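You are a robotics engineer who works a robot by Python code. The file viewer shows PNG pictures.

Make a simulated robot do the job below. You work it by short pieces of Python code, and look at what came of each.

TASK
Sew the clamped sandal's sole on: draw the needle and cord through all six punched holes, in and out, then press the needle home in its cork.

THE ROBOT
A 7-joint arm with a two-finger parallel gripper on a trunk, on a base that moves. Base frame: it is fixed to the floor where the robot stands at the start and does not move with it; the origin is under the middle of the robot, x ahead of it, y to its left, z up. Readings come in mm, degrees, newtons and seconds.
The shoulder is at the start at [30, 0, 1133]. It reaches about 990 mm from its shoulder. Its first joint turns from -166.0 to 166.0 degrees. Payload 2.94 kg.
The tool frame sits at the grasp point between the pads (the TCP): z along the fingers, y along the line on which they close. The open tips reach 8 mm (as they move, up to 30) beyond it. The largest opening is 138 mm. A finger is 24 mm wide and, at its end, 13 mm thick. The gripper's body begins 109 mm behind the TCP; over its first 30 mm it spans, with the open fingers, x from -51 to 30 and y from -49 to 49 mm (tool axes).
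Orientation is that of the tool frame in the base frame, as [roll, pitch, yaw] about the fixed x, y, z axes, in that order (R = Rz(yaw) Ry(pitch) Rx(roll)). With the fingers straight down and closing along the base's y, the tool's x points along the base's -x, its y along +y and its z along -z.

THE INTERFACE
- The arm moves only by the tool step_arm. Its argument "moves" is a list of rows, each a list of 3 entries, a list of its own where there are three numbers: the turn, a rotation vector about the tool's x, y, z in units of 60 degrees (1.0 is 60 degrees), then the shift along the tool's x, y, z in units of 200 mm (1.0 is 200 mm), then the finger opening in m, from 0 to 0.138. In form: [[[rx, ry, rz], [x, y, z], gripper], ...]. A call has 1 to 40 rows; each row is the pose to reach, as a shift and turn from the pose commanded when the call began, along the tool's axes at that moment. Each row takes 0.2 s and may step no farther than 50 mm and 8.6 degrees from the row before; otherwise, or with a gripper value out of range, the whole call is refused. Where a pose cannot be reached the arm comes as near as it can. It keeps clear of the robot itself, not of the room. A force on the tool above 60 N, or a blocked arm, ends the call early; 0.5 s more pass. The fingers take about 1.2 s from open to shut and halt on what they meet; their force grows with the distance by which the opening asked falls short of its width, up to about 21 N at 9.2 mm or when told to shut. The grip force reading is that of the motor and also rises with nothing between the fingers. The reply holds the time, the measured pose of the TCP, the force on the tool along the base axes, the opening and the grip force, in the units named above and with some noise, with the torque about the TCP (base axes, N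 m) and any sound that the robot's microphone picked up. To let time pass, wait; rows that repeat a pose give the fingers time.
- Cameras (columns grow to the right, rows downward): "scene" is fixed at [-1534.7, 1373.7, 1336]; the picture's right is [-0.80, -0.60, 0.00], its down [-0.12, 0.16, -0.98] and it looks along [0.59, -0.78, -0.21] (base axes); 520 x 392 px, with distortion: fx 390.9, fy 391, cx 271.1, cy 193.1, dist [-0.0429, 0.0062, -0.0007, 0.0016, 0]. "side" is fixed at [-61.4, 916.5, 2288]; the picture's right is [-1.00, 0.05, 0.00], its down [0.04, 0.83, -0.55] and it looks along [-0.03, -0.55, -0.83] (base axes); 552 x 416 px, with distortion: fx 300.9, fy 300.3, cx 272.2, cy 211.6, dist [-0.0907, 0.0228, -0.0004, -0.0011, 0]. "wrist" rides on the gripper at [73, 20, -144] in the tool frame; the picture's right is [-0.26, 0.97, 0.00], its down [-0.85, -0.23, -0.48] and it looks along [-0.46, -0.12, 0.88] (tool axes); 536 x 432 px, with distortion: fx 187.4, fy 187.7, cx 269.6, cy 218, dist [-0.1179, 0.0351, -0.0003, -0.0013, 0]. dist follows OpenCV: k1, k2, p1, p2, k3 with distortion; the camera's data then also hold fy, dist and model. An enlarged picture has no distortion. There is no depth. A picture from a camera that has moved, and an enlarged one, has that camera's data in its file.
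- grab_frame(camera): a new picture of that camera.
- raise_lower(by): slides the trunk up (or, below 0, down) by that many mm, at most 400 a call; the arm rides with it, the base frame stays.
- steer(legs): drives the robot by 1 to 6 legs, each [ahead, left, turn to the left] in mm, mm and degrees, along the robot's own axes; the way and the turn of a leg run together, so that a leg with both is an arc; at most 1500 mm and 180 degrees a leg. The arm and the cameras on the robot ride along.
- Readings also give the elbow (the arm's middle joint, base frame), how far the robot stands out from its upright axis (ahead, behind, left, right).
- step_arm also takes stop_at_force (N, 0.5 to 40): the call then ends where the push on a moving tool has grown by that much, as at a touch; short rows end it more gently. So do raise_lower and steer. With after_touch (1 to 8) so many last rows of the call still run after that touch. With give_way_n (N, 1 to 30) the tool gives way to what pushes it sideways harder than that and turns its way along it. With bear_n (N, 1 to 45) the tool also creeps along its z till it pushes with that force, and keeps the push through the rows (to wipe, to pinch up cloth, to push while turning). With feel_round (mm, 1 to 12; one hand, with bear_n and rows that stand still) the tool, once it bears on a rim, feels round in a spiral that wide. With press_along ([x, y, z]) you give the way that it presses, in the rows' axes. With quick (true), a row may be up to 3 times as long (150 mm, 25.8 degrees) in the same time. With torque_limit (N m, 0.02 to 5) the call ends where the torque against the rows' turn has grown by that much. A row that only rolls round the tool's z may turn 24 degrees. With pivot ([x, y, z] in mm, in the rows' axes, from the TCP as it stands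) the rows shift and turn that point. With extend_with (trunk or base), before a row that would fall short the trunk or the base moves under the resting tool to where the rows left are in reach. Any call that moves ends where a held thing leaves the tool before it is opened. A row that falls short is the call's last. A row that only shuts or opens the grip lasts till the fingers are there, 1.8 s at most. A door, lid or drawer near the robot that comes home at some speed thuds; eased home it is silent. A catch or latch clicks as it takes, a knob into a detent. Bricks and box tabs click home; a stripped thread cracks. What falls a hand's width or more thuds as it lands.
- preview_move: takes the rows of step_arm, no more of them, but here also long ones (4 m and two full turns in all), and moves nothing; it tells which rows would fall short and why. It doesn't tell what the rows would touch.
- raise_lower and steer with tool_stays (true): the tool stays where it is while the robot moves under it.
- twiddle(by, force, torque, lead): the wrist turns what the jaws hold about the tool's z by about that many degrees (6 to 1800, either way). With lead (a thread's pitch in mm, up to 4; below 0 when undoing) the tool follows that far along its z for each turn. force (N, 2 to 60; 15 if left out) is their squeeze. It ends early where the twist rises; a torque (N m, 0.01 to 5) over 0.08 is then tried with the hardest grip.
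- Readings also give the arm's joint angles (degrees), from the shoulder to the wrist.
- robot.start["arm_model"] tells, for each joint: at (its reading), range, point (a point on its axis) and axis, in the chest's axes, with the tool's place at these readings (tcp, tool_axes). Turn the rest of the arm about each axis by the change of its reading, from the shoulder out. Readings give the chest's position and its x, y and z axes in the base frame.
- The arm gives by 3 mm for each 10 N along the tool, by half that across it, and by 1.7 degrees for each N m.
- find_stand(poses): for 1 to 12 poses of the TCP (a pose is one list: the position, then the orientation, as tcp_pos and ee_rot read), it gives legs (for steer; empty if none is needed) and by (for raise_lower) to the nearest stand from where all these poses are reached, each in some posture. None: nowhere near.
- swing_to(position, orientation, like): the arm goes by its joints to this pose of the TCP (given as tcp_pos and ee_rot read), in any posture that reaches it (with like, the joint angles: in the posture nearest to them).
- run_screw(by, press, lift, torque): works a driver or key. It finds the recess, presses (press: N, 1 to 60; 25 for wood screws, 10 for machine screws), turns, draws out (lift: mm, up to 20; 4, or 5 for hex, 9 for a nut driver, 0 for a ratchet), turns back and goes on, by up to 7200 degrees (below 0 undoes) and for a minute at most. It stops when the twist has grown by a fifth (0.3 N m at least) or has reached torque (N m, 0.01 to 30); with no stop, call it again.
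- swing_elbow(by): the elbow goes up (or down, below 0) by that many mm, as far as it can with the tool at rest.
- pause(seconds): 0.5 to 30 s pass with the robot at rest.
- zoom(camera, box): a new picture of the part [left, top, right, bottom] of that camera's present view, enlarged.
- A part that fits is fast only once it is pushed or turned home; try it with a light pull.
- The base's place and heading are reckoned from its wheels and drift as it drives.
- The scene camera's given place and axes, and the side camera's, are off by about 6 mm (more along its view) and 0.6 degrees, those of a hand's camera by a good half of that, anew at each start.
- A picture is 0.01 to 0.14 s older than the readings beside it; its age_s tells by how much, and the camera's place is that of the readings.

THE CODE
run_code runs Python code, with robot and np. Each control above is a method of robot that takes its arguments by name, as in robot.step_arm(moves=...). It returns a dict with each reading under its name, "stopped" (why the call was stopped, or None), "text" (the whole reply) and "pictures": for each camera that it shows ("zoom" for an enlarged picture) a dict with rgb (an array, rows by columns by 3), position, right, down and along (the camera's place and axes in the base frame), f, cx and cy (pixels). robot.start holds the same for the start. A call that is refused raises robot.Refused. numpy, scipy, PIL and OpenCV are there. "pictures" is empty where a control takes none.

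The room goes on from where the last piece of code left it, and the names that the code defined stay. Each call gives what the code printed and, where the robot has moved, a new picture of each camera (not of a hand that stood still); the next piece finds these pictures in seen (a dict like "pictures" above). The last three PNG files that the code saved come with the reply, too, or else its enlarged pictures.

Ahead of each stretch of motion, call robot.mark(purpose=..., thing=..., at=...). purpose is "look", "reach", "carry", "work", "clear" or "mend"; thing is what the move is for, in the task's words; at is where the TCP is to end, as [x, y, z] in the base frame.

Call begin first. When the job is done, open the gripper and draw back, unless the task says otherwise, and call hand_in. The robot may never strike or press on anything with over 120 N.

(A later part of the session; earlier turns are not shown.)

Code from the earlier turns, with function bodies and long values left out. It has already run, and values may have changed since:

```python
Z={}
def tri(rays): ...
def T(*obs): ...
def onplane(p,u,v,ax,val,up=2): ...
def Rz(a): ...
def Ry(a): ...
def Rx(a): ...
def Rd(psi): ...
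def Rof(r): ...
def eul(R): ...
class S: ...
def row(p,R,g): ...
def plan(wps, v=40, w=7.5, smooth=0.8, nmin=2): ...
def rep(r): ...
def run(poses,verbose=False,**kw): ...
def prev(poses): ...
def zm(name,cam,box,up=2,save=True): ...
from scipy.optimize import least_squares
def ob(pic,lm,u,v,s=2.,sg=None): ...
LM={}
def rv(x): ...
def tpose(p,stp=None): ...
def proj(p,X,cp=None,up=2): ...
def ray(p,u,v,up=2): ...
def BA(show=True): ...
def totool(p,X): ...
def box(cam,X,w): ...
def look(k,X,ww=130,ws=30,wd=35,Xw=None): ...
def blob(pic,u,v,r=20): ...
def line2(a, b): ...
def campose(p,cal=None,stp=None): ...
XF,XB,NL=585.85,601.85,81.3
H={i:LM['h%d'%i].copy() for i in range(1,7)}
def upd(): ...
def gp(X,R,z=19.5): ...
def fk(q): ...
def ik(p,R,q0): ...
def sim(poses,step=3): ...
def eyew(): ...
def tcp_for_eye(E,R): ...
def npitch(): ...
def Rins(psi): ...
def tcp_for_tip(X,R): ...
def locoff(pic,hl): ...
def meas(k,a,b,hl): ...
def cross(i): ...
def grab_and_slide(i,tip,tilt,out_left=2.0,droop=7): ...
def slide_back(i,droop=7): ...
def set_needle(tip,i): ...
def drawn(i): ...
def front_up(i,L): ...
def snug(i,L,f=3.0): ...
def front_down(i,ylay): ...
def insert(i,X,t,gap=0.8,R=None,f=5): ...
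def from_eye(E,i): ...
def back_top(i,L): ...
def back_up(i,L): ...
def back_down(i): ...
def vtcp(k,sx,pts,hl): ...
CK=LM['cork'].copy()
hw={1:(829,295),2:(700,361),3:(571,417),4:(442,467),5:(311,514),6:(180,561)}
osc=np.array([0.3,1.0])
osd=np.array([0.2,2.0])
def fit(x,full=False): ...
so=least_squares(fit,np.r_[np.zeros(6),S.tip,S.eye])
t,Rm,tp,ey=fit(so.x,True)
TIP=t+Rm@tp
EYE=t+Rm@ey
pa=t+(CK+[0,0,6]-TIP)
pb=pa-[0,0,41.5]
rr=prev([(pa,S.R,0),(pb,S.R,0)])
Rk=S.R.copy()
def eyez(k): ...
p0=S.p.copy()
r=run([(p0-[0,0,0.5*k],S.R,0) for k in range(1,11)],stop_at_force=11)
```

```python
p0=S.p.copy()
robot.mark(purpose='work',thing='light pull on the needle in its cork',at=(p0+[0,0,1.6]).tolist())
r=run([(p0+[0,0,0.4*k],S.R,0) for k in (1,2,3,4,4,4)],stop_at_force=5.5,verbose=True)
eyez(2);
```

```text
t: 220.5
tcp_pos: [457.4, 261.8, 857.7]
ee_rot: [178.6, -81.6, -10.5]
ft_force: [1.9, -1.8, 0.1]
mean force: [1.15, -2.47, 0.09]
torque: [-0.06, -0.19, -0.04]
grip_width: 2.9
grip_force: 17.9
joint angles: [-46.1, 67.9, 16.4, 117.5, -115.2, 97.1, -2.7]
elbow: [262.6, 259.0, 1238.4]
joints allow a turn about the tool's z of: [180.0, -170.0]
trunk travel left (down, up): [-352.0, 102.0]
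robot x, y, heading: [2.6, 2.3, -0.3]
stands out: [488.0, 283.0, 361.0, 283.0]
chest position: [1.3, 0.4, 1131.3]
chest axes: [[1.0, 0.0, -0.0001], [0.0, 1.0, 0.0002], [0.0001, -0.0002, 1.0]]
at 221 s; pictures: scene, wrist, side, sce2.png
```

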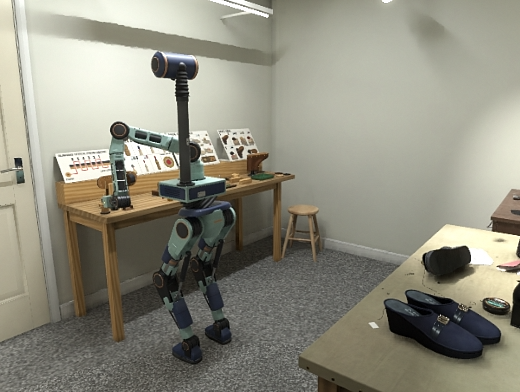

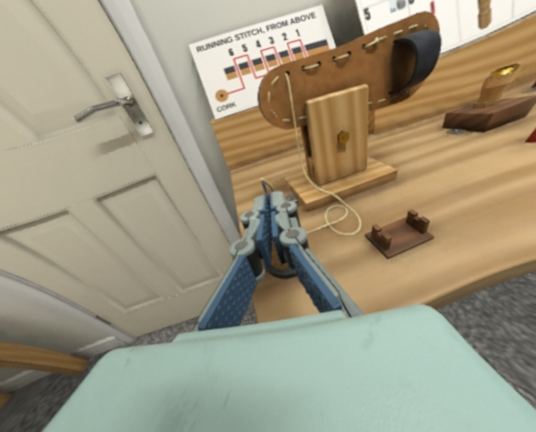

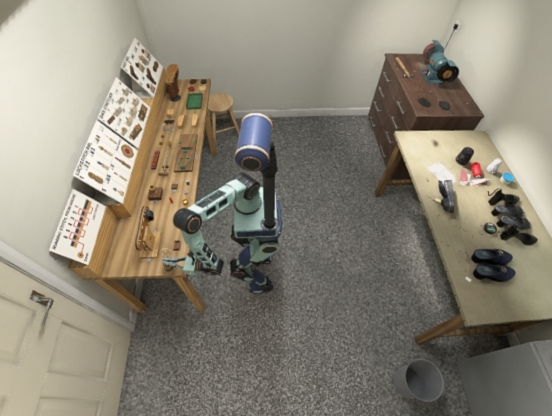

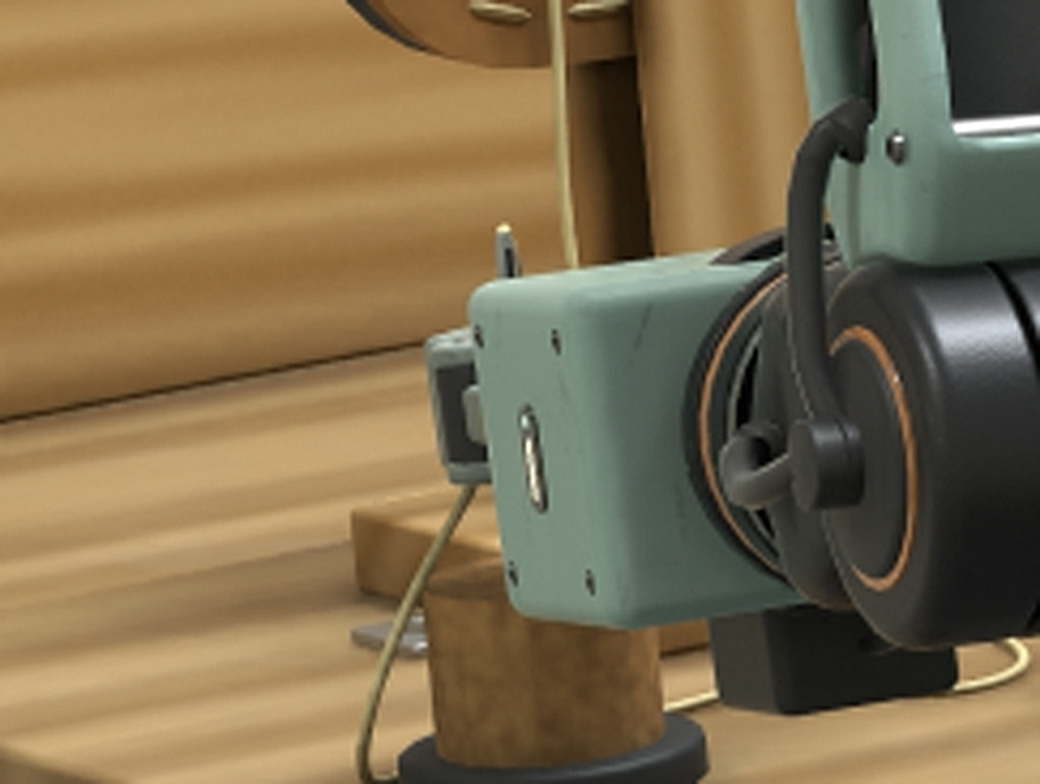

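```python
p0=S.p.copy()
r=run([(p0+[0,0,0.4*k],S.R,0) for k in (1,2,3,3,3)],stop_at_force=3.5,verbose=True)
eyez(3);
```

```text
t: 221.7
tcp_pos: [457.8, 261.8, 859.1]
ee_rot: [178.4, -81.3, -10.1]
ft_force: [1.0, -0.2, -0.3]
mean force: [1.8, -1.45, -0.62]
torque: [-0.05, -0.01, 0.01]
grip_width: 2.9
grip_force: 17.8
joint angles: [-46.0, 67.4, 16.6, 117.8, -115.1, 96.9, -2.9]
elbow: [264.2, 253.1, 1240.7]
joints allow a turn about the tool's z of: [180.0, -170.0]
trunk travel left (down, up): [-352.0, 102.0]
robot x, y, heading: [2.6, 2.3, -0.3]
stands out: [488.0, 283.0, 361.0, 283.0]
chest position: [1.3, 0.6, 1131.4]
chest axes: [[1.0, 0.0, -0.0001], [0.0, 1.0, 0.0001], [0.0001, -0.0001, 1.0]]
heard: pop
at 222 s; pictures: scene, wrist, side, sce3.png
```

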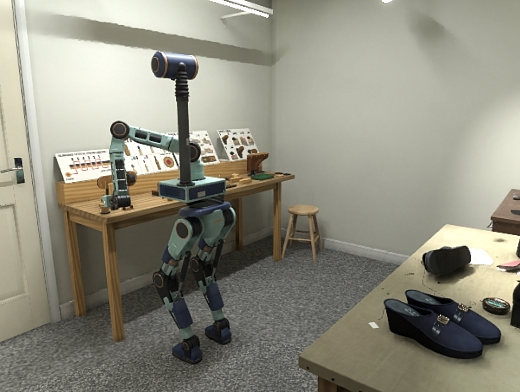

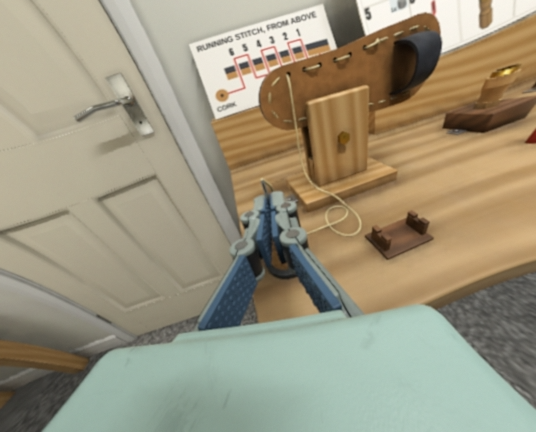

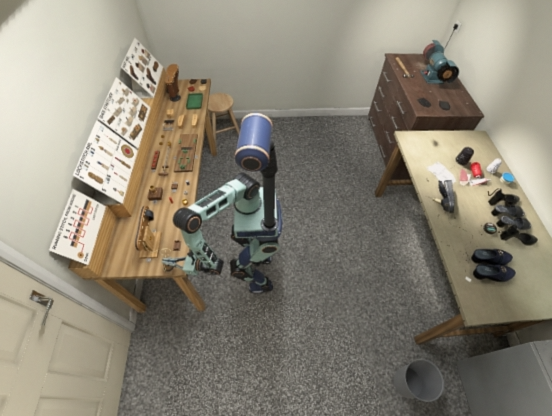

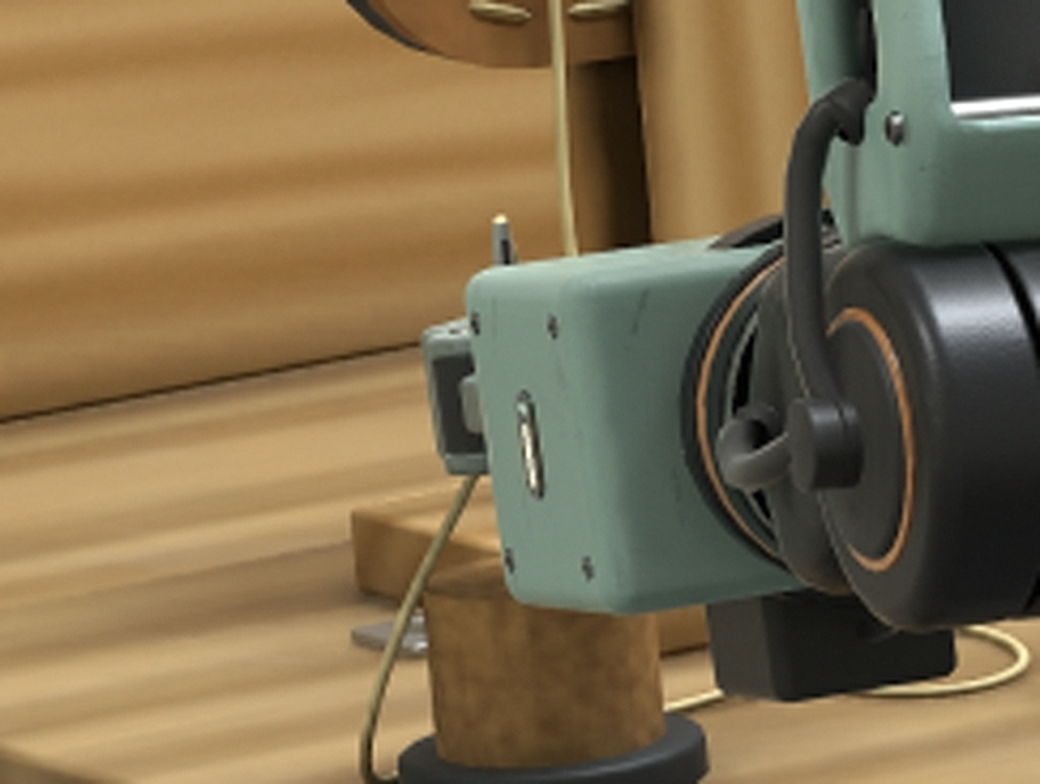

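```python
pu=S.p+[0.8,-0.7,21]
robot.mark(purpose='work',thing='lift needle clear of its cork to press it home again',at=pu.tolist())
r=run(plan([(S.p+[0.8,-0.7,4],S.R,0),(pu,S.R,0)],v=6,smooth=0.4),verbose=True)
look(44,CK+[0,0,35],ww=0,ws=35,wd=35);zm('w44e','wrist',[220,160,310,232],save=False)['stop']=44
zm('w44s','wrist',box('wrist',(H[3]+H[4])/2,110))['stop']=44
for i in range(1,7):print(i,proj(Z['w44s'],H[i]))
print('cork',proj(Z['sc44'],CK),proj(Z['sd44'],CK))
```

```text
t: 223.2
tcp_pos: [457.3, 261.0, 881.8]
ee_rot: [178.7, -81.1, -10.5]
ft_force: [0.5, 1.2, 0.2]
torque: [-0.01, 0.01, 0.0]
grip_width: 2.9
grip_force: 17.3
joint angles: [-45.7, 63.8, 17.1, 120.2, -114.4, 96.3, -3.9]
elbow: [260.1, 247.7, 1261.2]
joints allow a turn about the tool's z of: [180.0, -170.0]
trunk travel left (down, up): [-352.0, 102.0]
robot x, y, heading: [2.6, 2.3, -0.3]
stands out: [488.0, 283.0, 361.0, 283.0]
chest position: [1.2, 0.6, 1131.4]
chest axes: [[1.0, 0.0, 0.0], [0.0, 1.0, 0.0], [0.0, 0.0, 1.0]]
1 [845.35 298.99]
2 [713.89 365.48]
3 [582.9  422.63]
4 [451.77 472.79]
5 [320.04 521.  ]
6 [187.26 568.79]
cork [537.79 570.92] [613.81 494.06]
at 223 s; pictures: scene, wrist, side, sc44.png, sd44.png, w44s.png
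```

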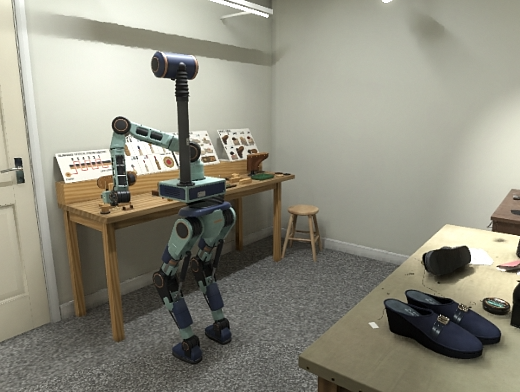

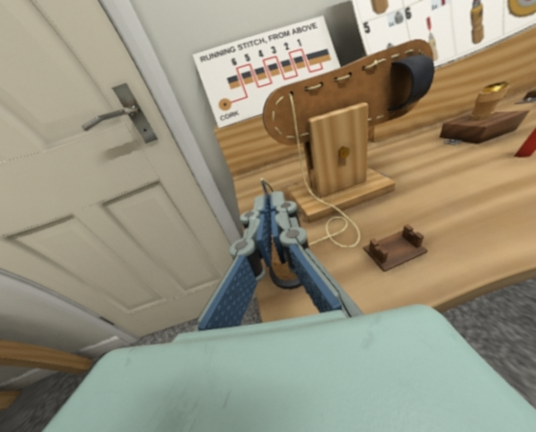

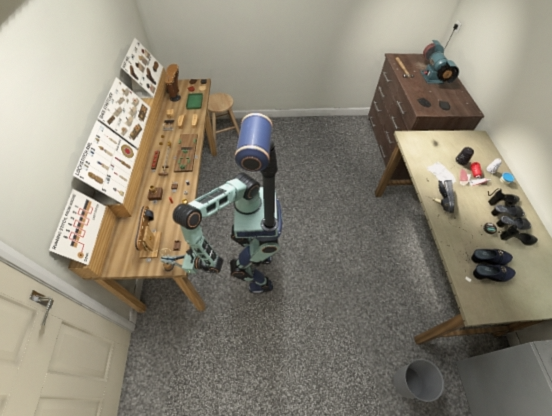

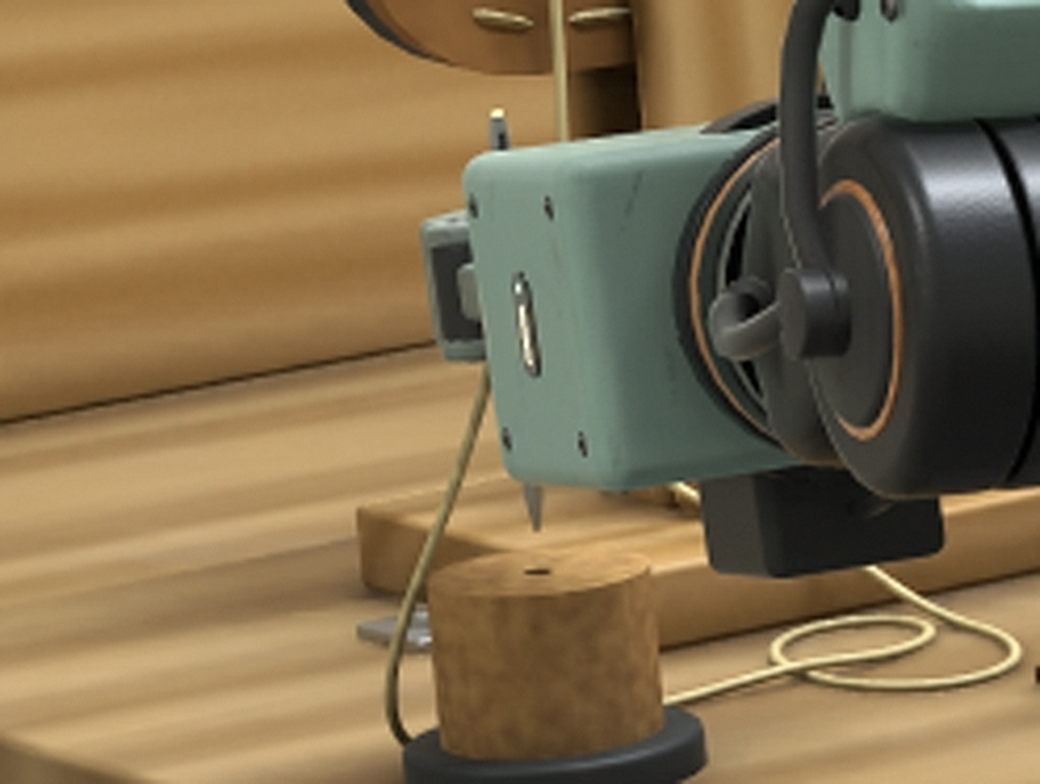

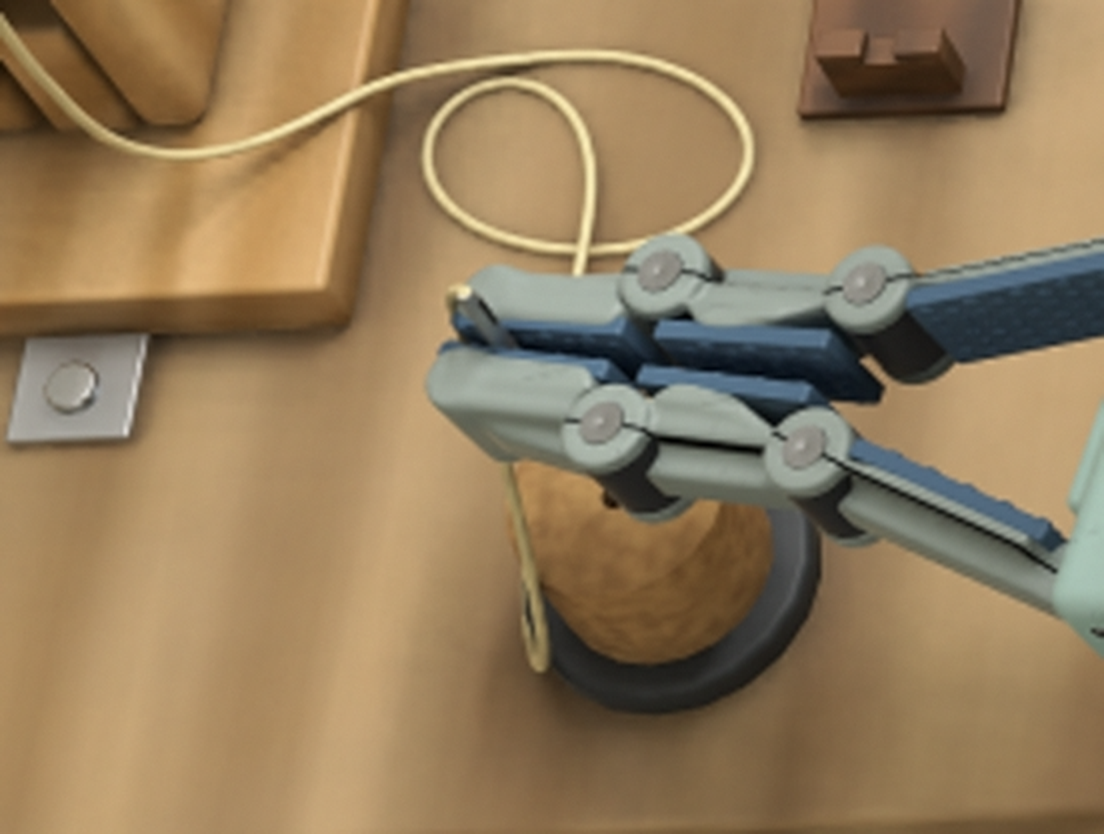

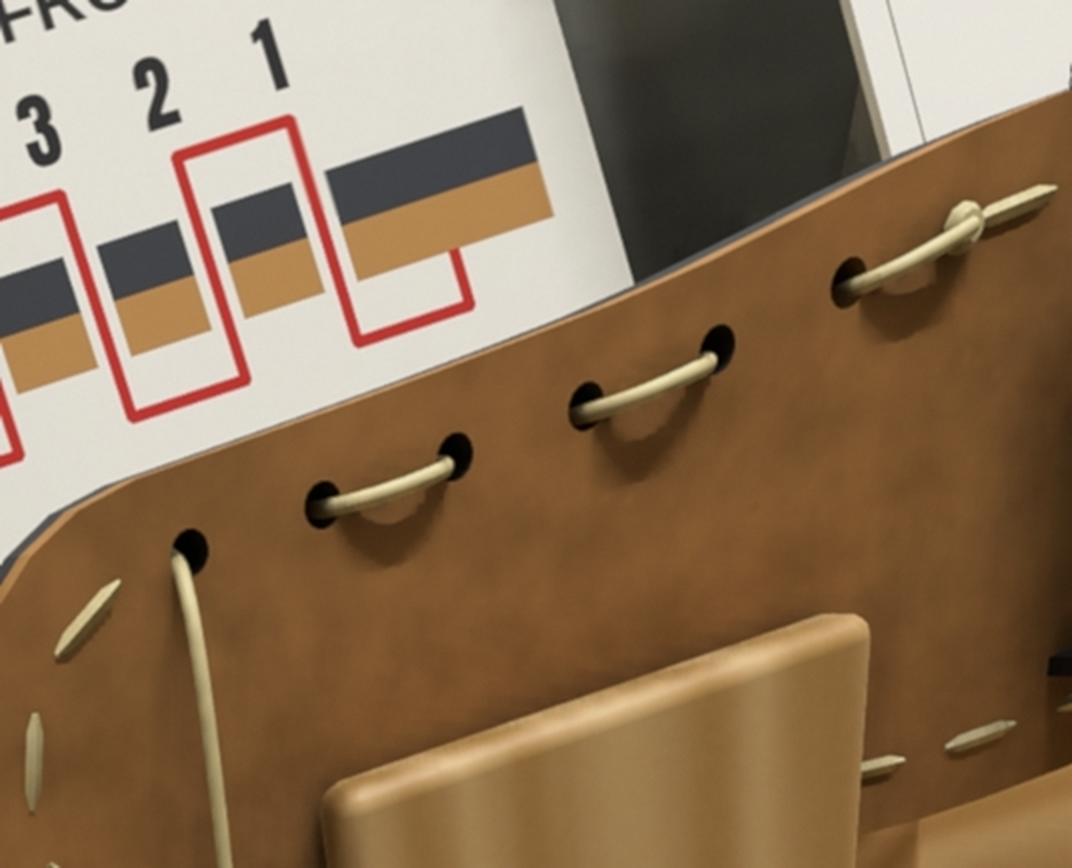

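```python
print('seated eye',T(('sc42',501,158),('sd42',473,311)),'now',T(('sc44',497,113),('sd44',461,292)),CK)
hw={1:(849,281),2:(717,348),3:(586,405),4:(455,456),5:(322,504),6:(190,551)}
def fit(x,full=False):
    stp={44:x[:6]};t,Rm=tpose(Z['w44s'],stp);tip=x[6:9];eye=x[9:12];res=[]
    cw=campose(Z['w44s'],None,stp)
    for i,uv in hw.items():res.append((proj(Z['w44s'],H[i],cw)-uv)/4)
    for lm,sg,uv in(('T_d3',(1,1),(660,271)),('T_m3',(1,1),(865,283)),('T_d3',(1,-1),(601,424)),('T_m3',(1,-1),(803,446))):
        res.append((proj(Z['sd44'],t+Rm@(LM[lm]*[*sg,1]))+osd-uv)/2)
    res.append((proj(Z['sc44'],t+Rm@tip)+osc-(537,533))/[1.5,3]);res.append((proj(Z['sc44'],t+Rm@eye)+osc-(497,114))/[1.5,3])
    res.append((proj(Z['sd44'],t+Rm@eye)+osd-(461,294))/2.5)
    res+=[x[:3]/1.2,x[3:6]/0.15,(tip-[-49.5,0,27.1])/[1.5,.4,1.2],(eye-[30.9,0,15])/[1.5,.4,1.2],[(np.linalg.norm(tip-eye)-NL)/.3]]
    return (t,Rm,tip,eye) if full else np.concatenate(res)
so=least_squares(fit,np.r_[np.zeros(6),S.tip,S.eye]);t,Rm,tp,ey=fit(so.x,True);print(so.x,so.fun)
TIP=t+Rm@tp;EYE=t+Rm@ey;print('tcp',t,'cmd',S.p,'tip-cork',TIP-CK,'eye-tip',EYE-TIP)
```

```text
seated eye (array([475.57, 258.51, 885.11]), [0.2, 0.2]) now (array([475.14, 258.5 , 908.55]), [0.3, 0.3]) [475.13 258.38 819.01]
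[ -1.15   1.21  -1.72   0.02   0.03   0.01 -49.62   0.01  26.92  30.84   0.02  14.98] [-0.1   0.09  0.    0.01 -0.02  0.08 -0.07 -0.11  0.23 -0.04  0.01  0.17 -0.18 -0.22 -0.48  0.07  0.07 -0.55  0.33  0.29 -0.04 -0.27 -0.5   0.65
  0.31 -0.79 -0.96  1.01 -1.43  0.16  0.17  0.04 -0.08  0.03 -0.15 -0.04  0.04 -0.02  0.13]
tcp [456.15 262.21 880.08] cmd [458.  261.3 881.4] tip-cork [-0.53 -0.2   7.88] eye-tip [ 0.73  0.11 81.34]
at 223 s; pictures: none, as the robot has not moved
```

```python
dR=Ry(-0.4);Rn=dR@S.R
tgt=np.array([475.3,258.4,CK[2]+3])
pa=S.p+(tgt-(t+dR@Rm@tp));print(pa-S.p)
robot.mark(purpose='work',thing='press needle home in its cork',at=(pa-[0,0,18]).tolist())
r=run(plan([(pa,Rn,0,3),(pa-[0,0,14],Rn,0,3),(pa-[0,0,27],Rn,0,1.2)],smooth=0.3),stop_at_force=15)
eyez(4);zm('w45e','wrist',[220,160,310,232]);
```

```text
[ 0.33  0.23 -5.01]
t: 227.5
tcp_pos: [457.2, 262.2, 857.2]
ee_rot: [-179.2, -82.3, -12.9]
ft_force: [-1.6, -0.8, 2.9]
torque: [-0.06, -0.06, -0.04]
grip_width: 2.9
grip_force: 17.8
joint angles: [-46.9, 68.3, 15.6, 117.0, -114.7, 97.3, -1.9]
elbow: [261.3, 258.9, 1233.9]
joints allow a turn about the tool's z of: [180.0, -170.0]
trunk travel left (down, up): [-352.0, 102.0]
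robot x, y, heading: [2.6, 2.3, -0.3]
stands out: [488.0, 283.0, 361.0, 283.0]
chest position: [0.9, 0.5, 1131.2]
chest axes: [[1.0, 0.0, 0.0004], [0.0, 1.0, 0.0002], [-0.0004, -0.0002, 1.0]]
heard: snap
stopped in row 18: the force on the tool changed by as much as was asked; the commanded pose now lies on the row's line, as far along as the tool got
at 227 s; pictures: scene, wrist, side, sce4.png, w45e.png
```

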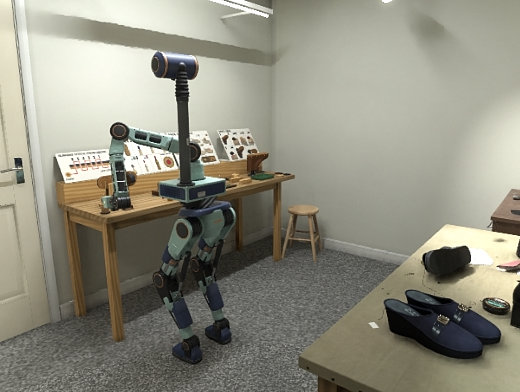

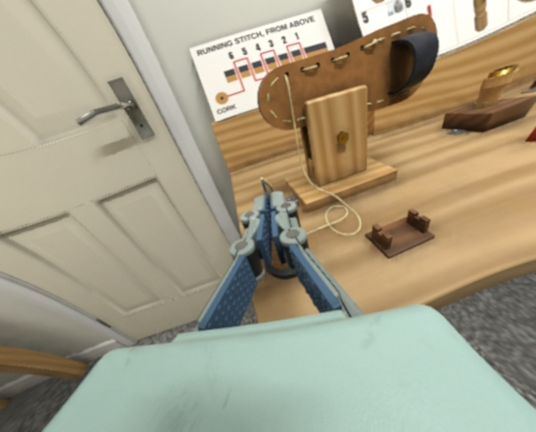

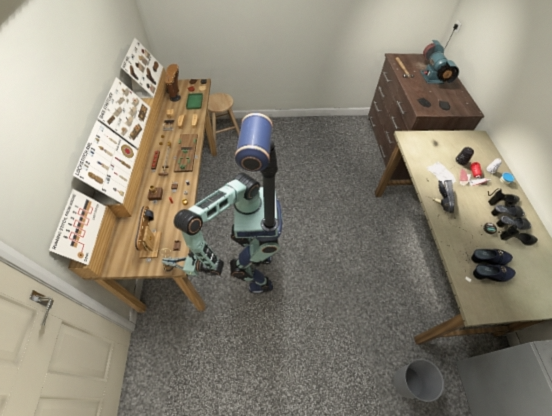

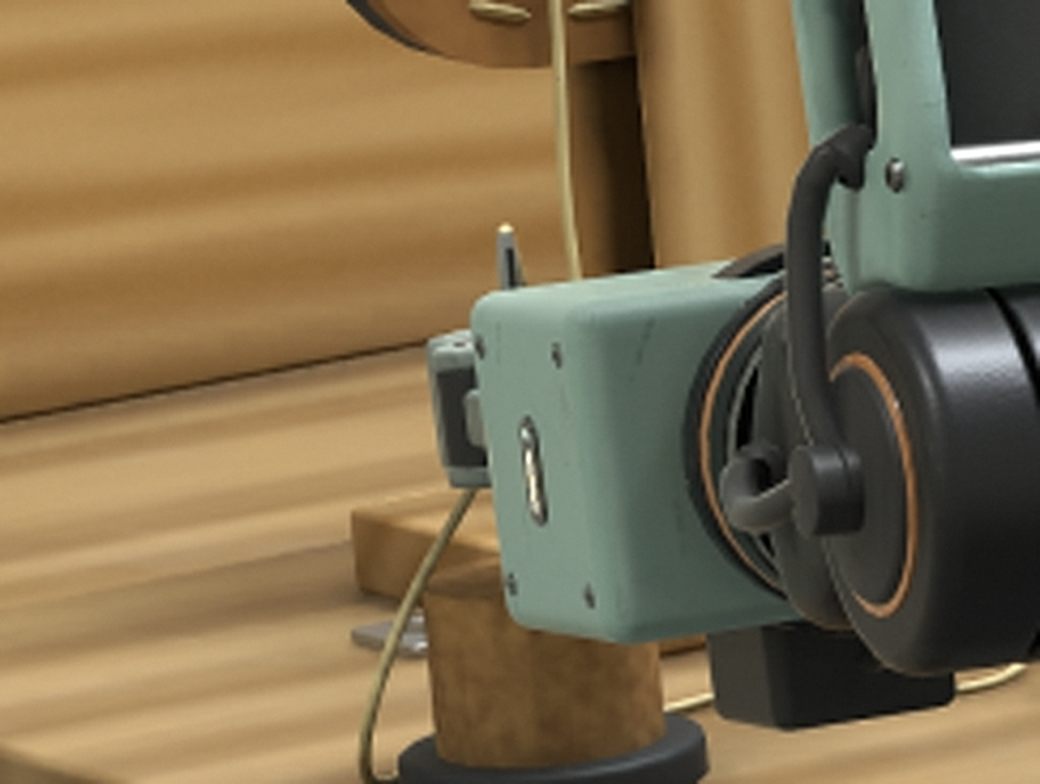

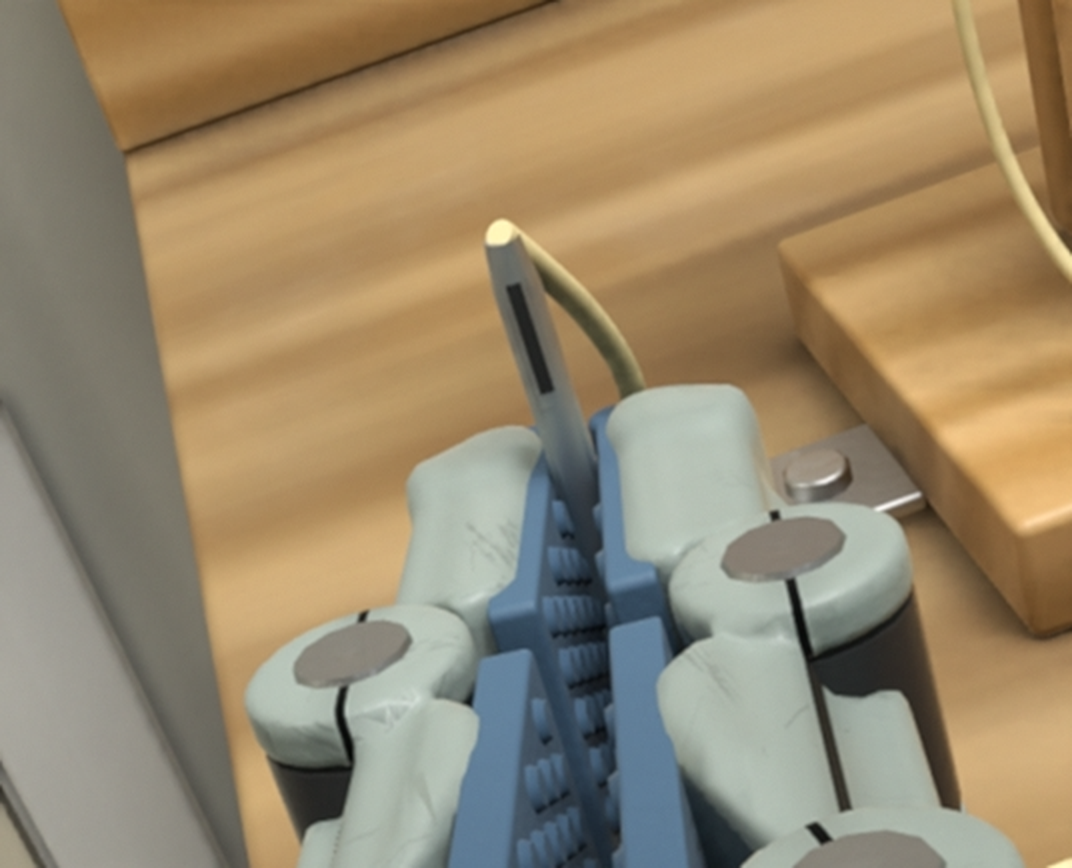

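```python
p0=S.p.copy()
robot.mark(purpose='work',thing='light pull on the needle in its cork',at=(p0+[0,0,2.1]).tolist())
r=run([(p0+[0,0,0.3*k],S.R,0) for k in (1,2,3,4,5,6,7,7,7)],stop_at_force=4.2,give_way_n=1,verbose=True)
eyez(5);
```

```text
t: 229.4
tcp_pos: [457.4, 262.2, 857.4]
ee_rot: [-179.9, -81.8, -11.9]
ft_force: [-1.9, -2.4, 2.0]
mean force: [-2.02, -1.95, 1.9]
torque: [-0.08, -0.11, -0.09]
grip_width: 2.9
grip_force: 18.1
joint angles: [-46.8, 68.0, 15.8, 117.0, -114.6, 96.9, -2.3]
elbow: [260.0, 260.1, 1235.6]
joints allow a turn about the tool's z of: [180.0, -170.0]
trunk travel left (down, up): [-352.0, 102.0]
robot x, y, heading: [2.6, 2.3, -0.3]
stands out: [488.0, 283.0, 362.0, 283.0]
chest position: [0.9, 0.4, 1131.4]
chest axes: [[1.0, 0.0, 0.0004], [0.0, 1.0, 0.0003], [-0.0004, -0.0003, 1.0]]
at 229 s; pictures: scene, wrist, side, sce5.png
```

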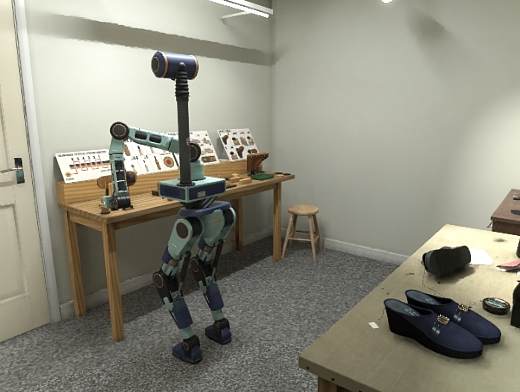

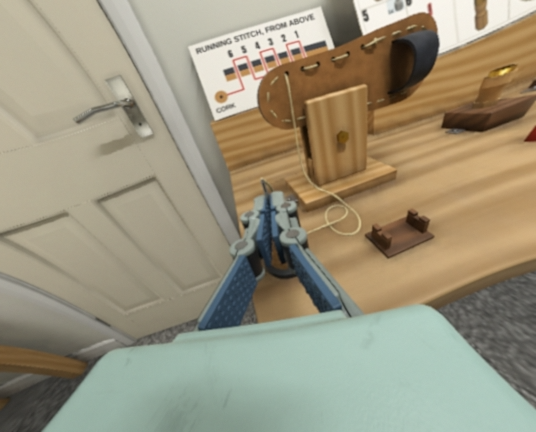

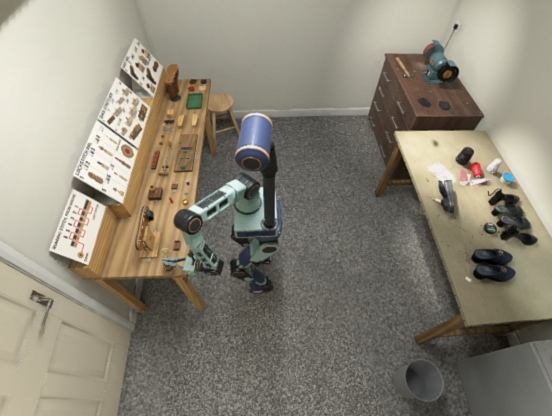

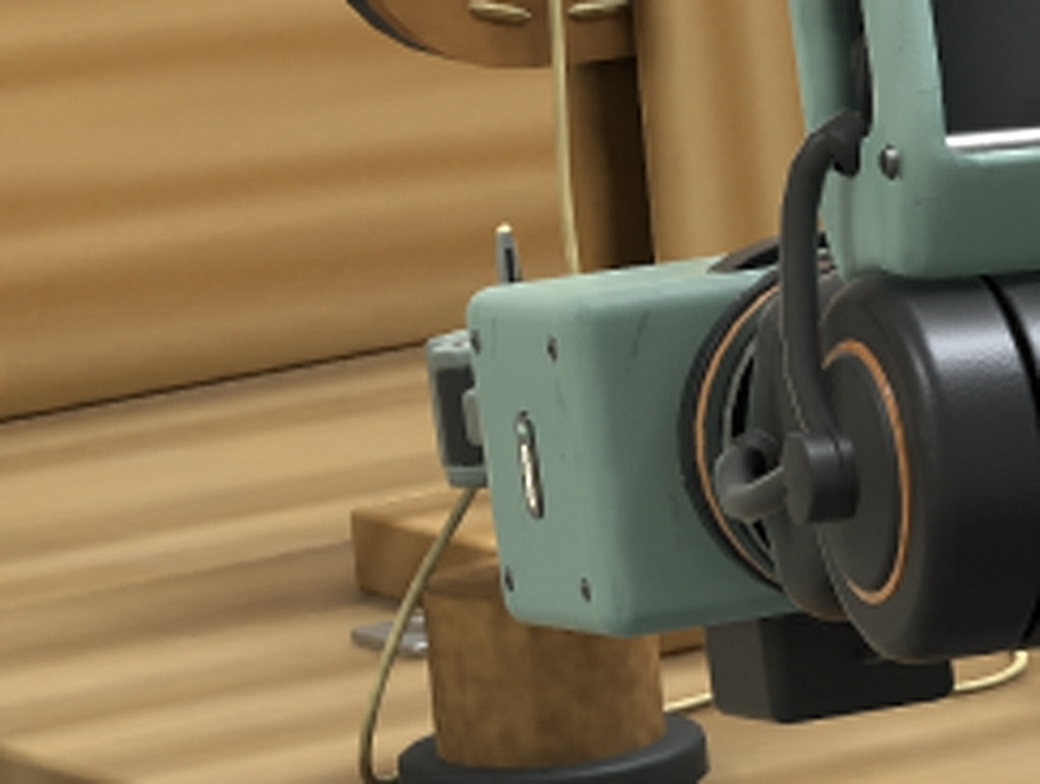

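```python
p0=S.p.copy()
r=run([(p0+np.array([-0.7,-0.9,1.3])*k/4,S.R,0) for k in (1,2,3,4,4,4)],verbose=True)
eyez(6);
```

```text
t: 230.7
tcp_pos: [457.3, 262.0, 857.3]
ee_rot: [-179.1, -82.0, -12.8]
ft_force: [3.0, 1.7, -0.8]
mean force: [1.77, 0.91, -0.46]
torque: [-0.03, -0.16, 0.03]
grip_width: 2.9
grip_force: 17.6
joint angles: [-46.8, 68.0, 15.7, 117.3, -114.8, 96.9, -1.9]
elbow: [260.0, 260.1, 1235.6]
joints allow a turn about the tool's z of: [180.0, -170.0]
trunk travel left (down, up): [-352.0, 102.0]
robot x, y, heading: [2.6, 2.3, -0.3]
stands out: [488.0, 283.0, 361.0, 283.0]
chest position: [1.4, 0.7, 1131.4]
chest axes: [[1.0, 0.0, -0.0002], [0.0, 1.0, -0.0001], [0.0002, 0.0001, 1.0]]
at 231 s; pictures: scene, wrist, side, sce6.png
```

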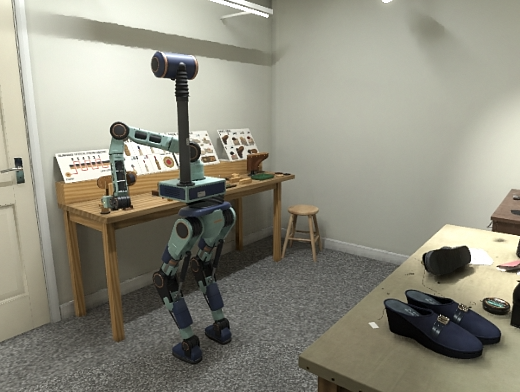

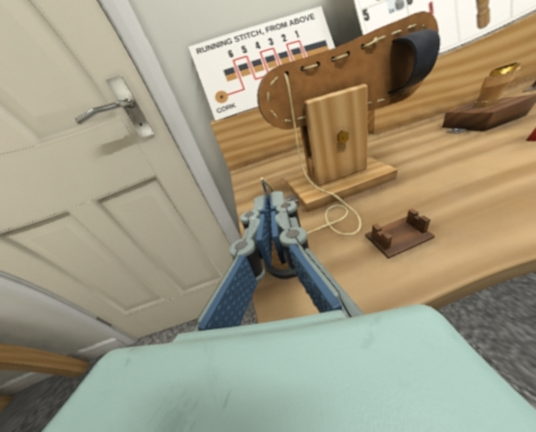

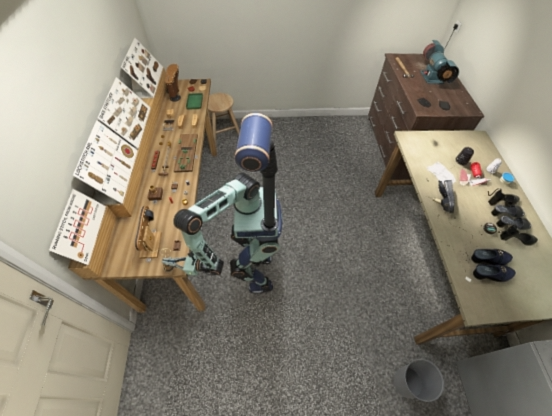

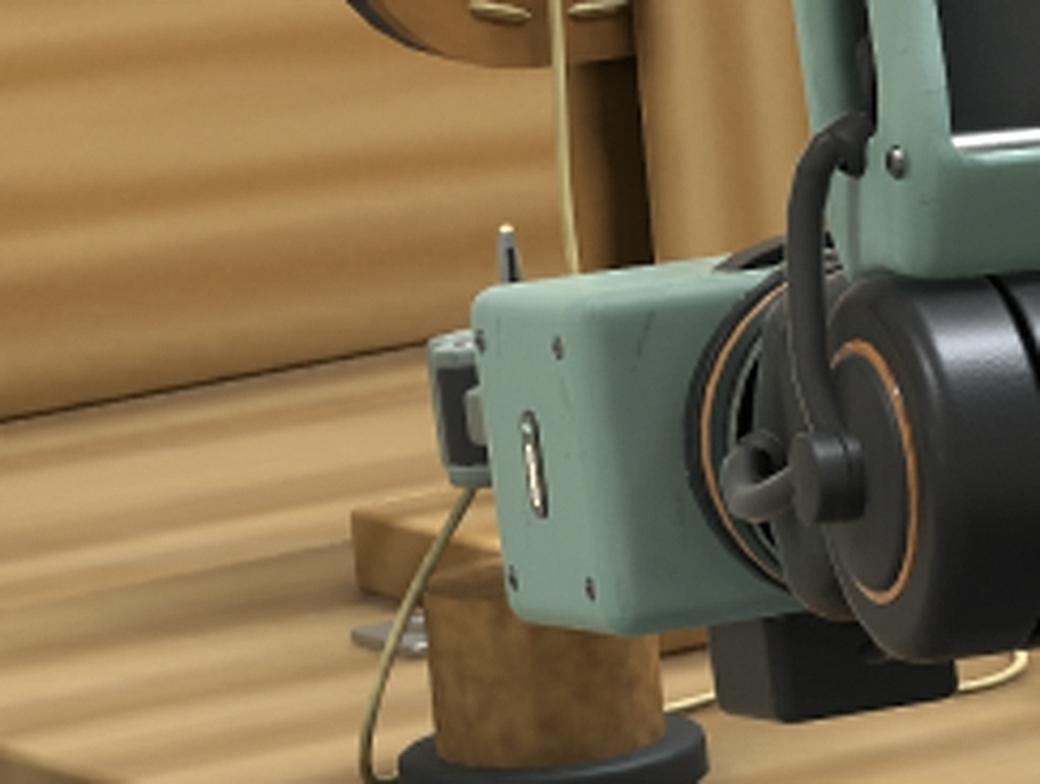

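```python
zt=S.R[:,2];back=S.p-np.array([zt[0],zt[1],0])*45+[0,0,4];end=S.p-np.array([zt[0],zt[1],0])*85+[0,0,85]
wp=[(back,S.R,30,14),(end,S.R,70,25)];rr=prev(wp);assert 'every row' in rr['text']
robot.mark(purpose='clear',thing='needle in its cork',at=end.tolist())
r=run([(S.p,S.R,26)],verbose=True)
if 'pop' not in r['text']:
    r=run(plan(wp,smooth=0.6),verbose=True)
eyez(7);zm('sdend','side',[120,200,200,280]);zm('wend','wrist',box('wrist',[530,200,880],220));
```

```text
every row is in reach
t: 231.5
tcp_pos: [457.1, 261.4, 857.0]
ee_rot: [-179.1, -82.0, -12.8]
ft_force: [0.0, 0.2, -0.8]
mean force: [0.69, 0.04, -0.27]
torque: [0.04, 0.02, -0.04]
grip_width: 25.7
grip_force: 0.0
joint angles: [-46.8, 68.0, 15.7, 117.4, -114.7, 96.9, -1.9]
elbow: [262.6, 259.1, 1233.1]
joints allow a turn about the tool's z of: [180.0, -170.0]
trunk travel left (down, up): [-352.0, 102.0]
robot x, y, heading: [2.6, 2.3, -0.3]
stands out: [493.0, 283.0, 360.0, 283.0]
chest position: [1.2, 0.6, 1131.4]
chest axes: [[1.0, 0.0, 0.0], [0.0, 1.0, 0.0], [0.0, 0.0, 1.0]]
t: 233.8
tcp_pos: [375.6, 278.8, 944.2]
ee_rot: [179.0, -81.7, -10.8]
ft_force: [-0.2, 0.7, 0.0]
torque: [-0.01, 0.03, 0.01]
grip_width: 70.4
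grip_force: 0.0
joint angles: [-56.0, 53.8, 20.9, 127.9, -99.7, 98.2, -3.1]
elbow: [191.5, 265.4, 1319.7]
joints allow a turn about the tool's z of: [180.0, -170.0]
trunk travel left (down, up): [-352.0, 102.0]
robot x, y, heading: [2.6, 2.3, -0.3]
stands out: [414.0, 283.0, 377.0, 283.0]
chest position: [1.2, 0.6, 1131.0]
chest axes: [[1.0, 0.0, 0.0], [0.0, 1.0, 0.0001], [0.0, -0.0001, 1.0]]
at 234 s; pictures: scene, wrist, side, sce7.png, sdend.png, wend.png
```

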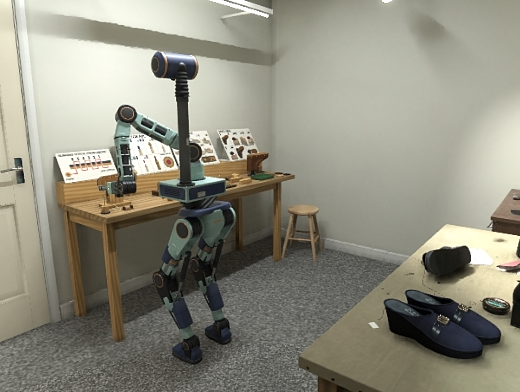

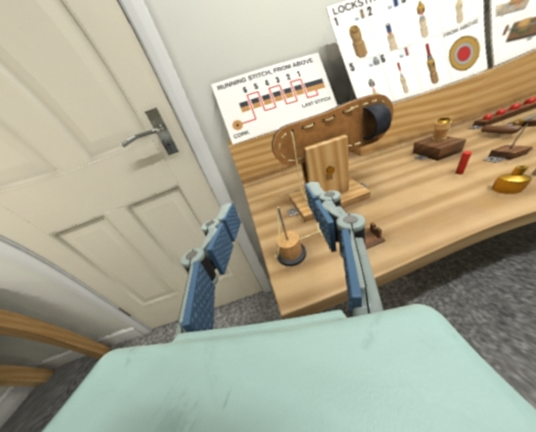

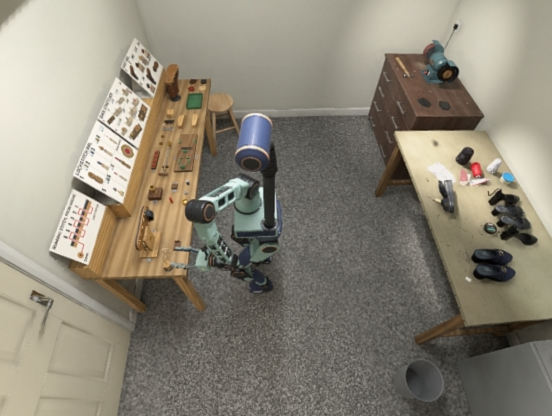

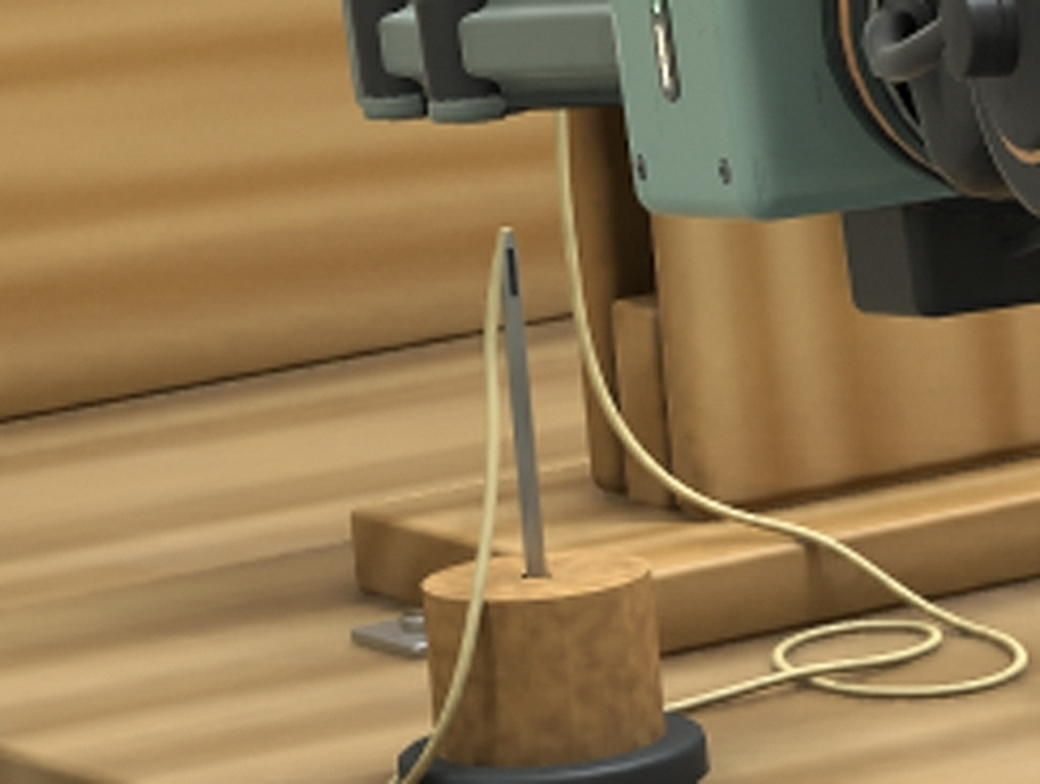

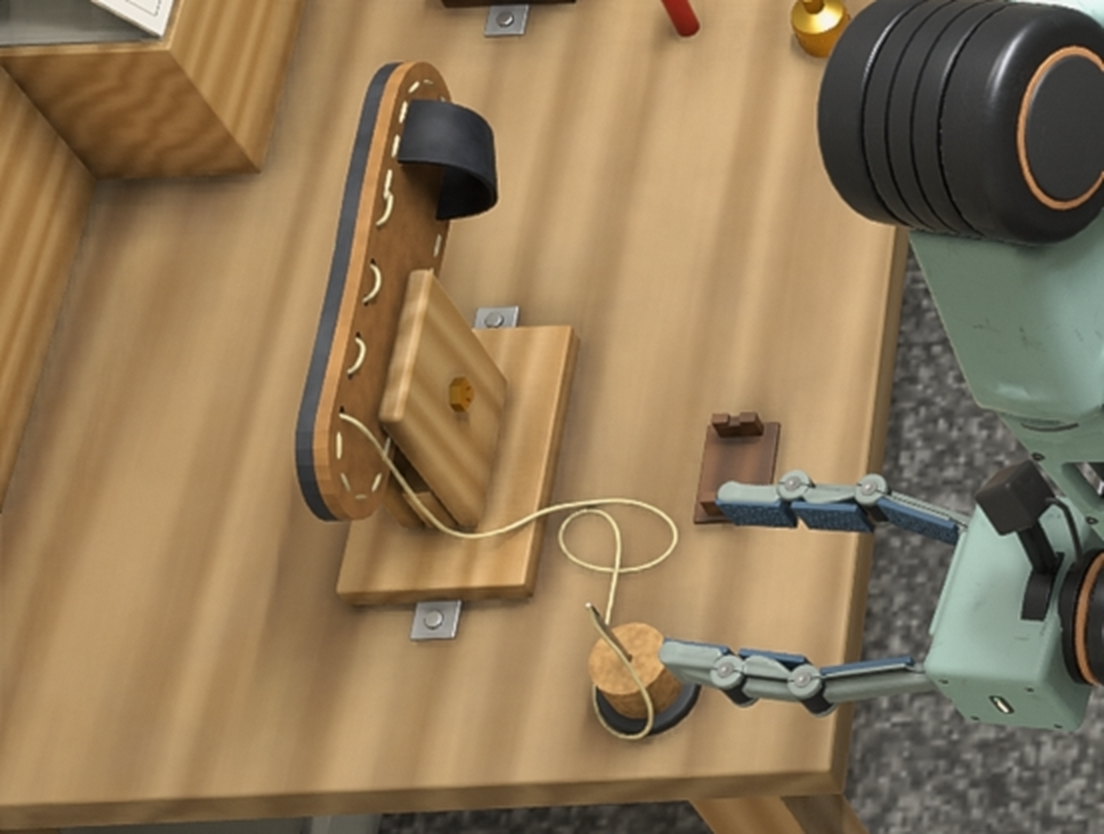

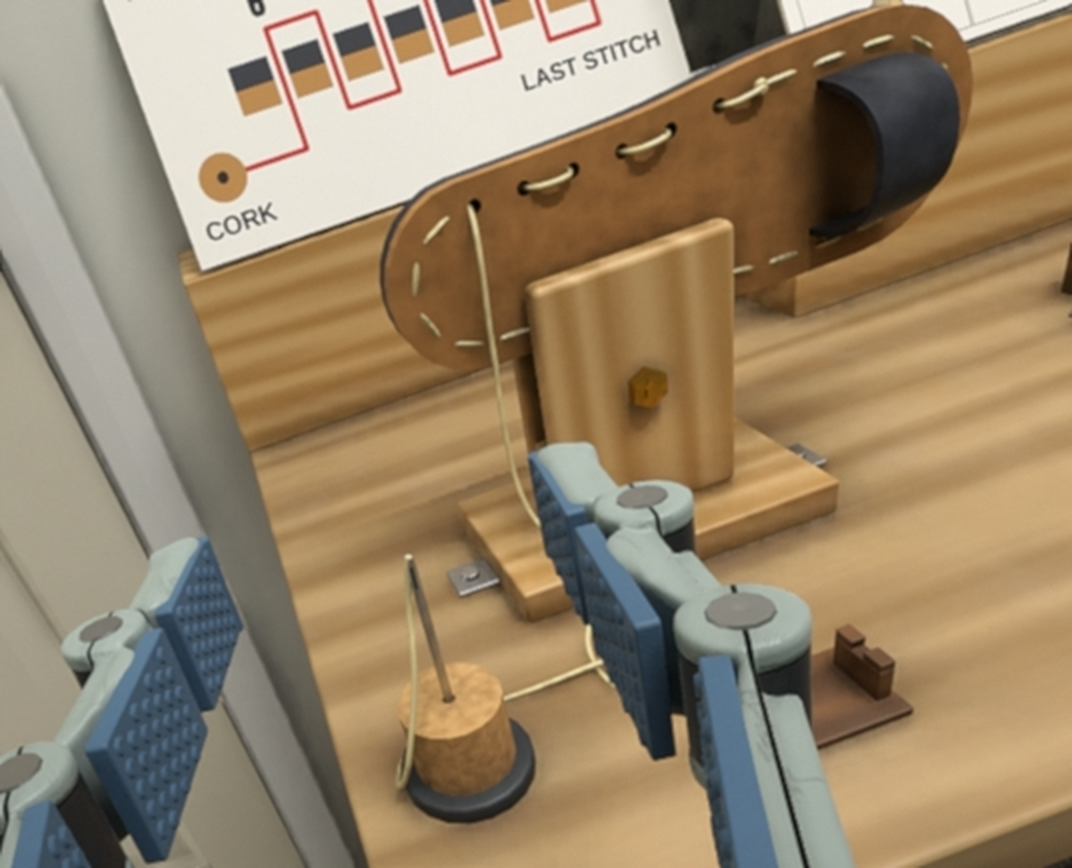

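Request:
hand_in()

```text
Handed in.
```

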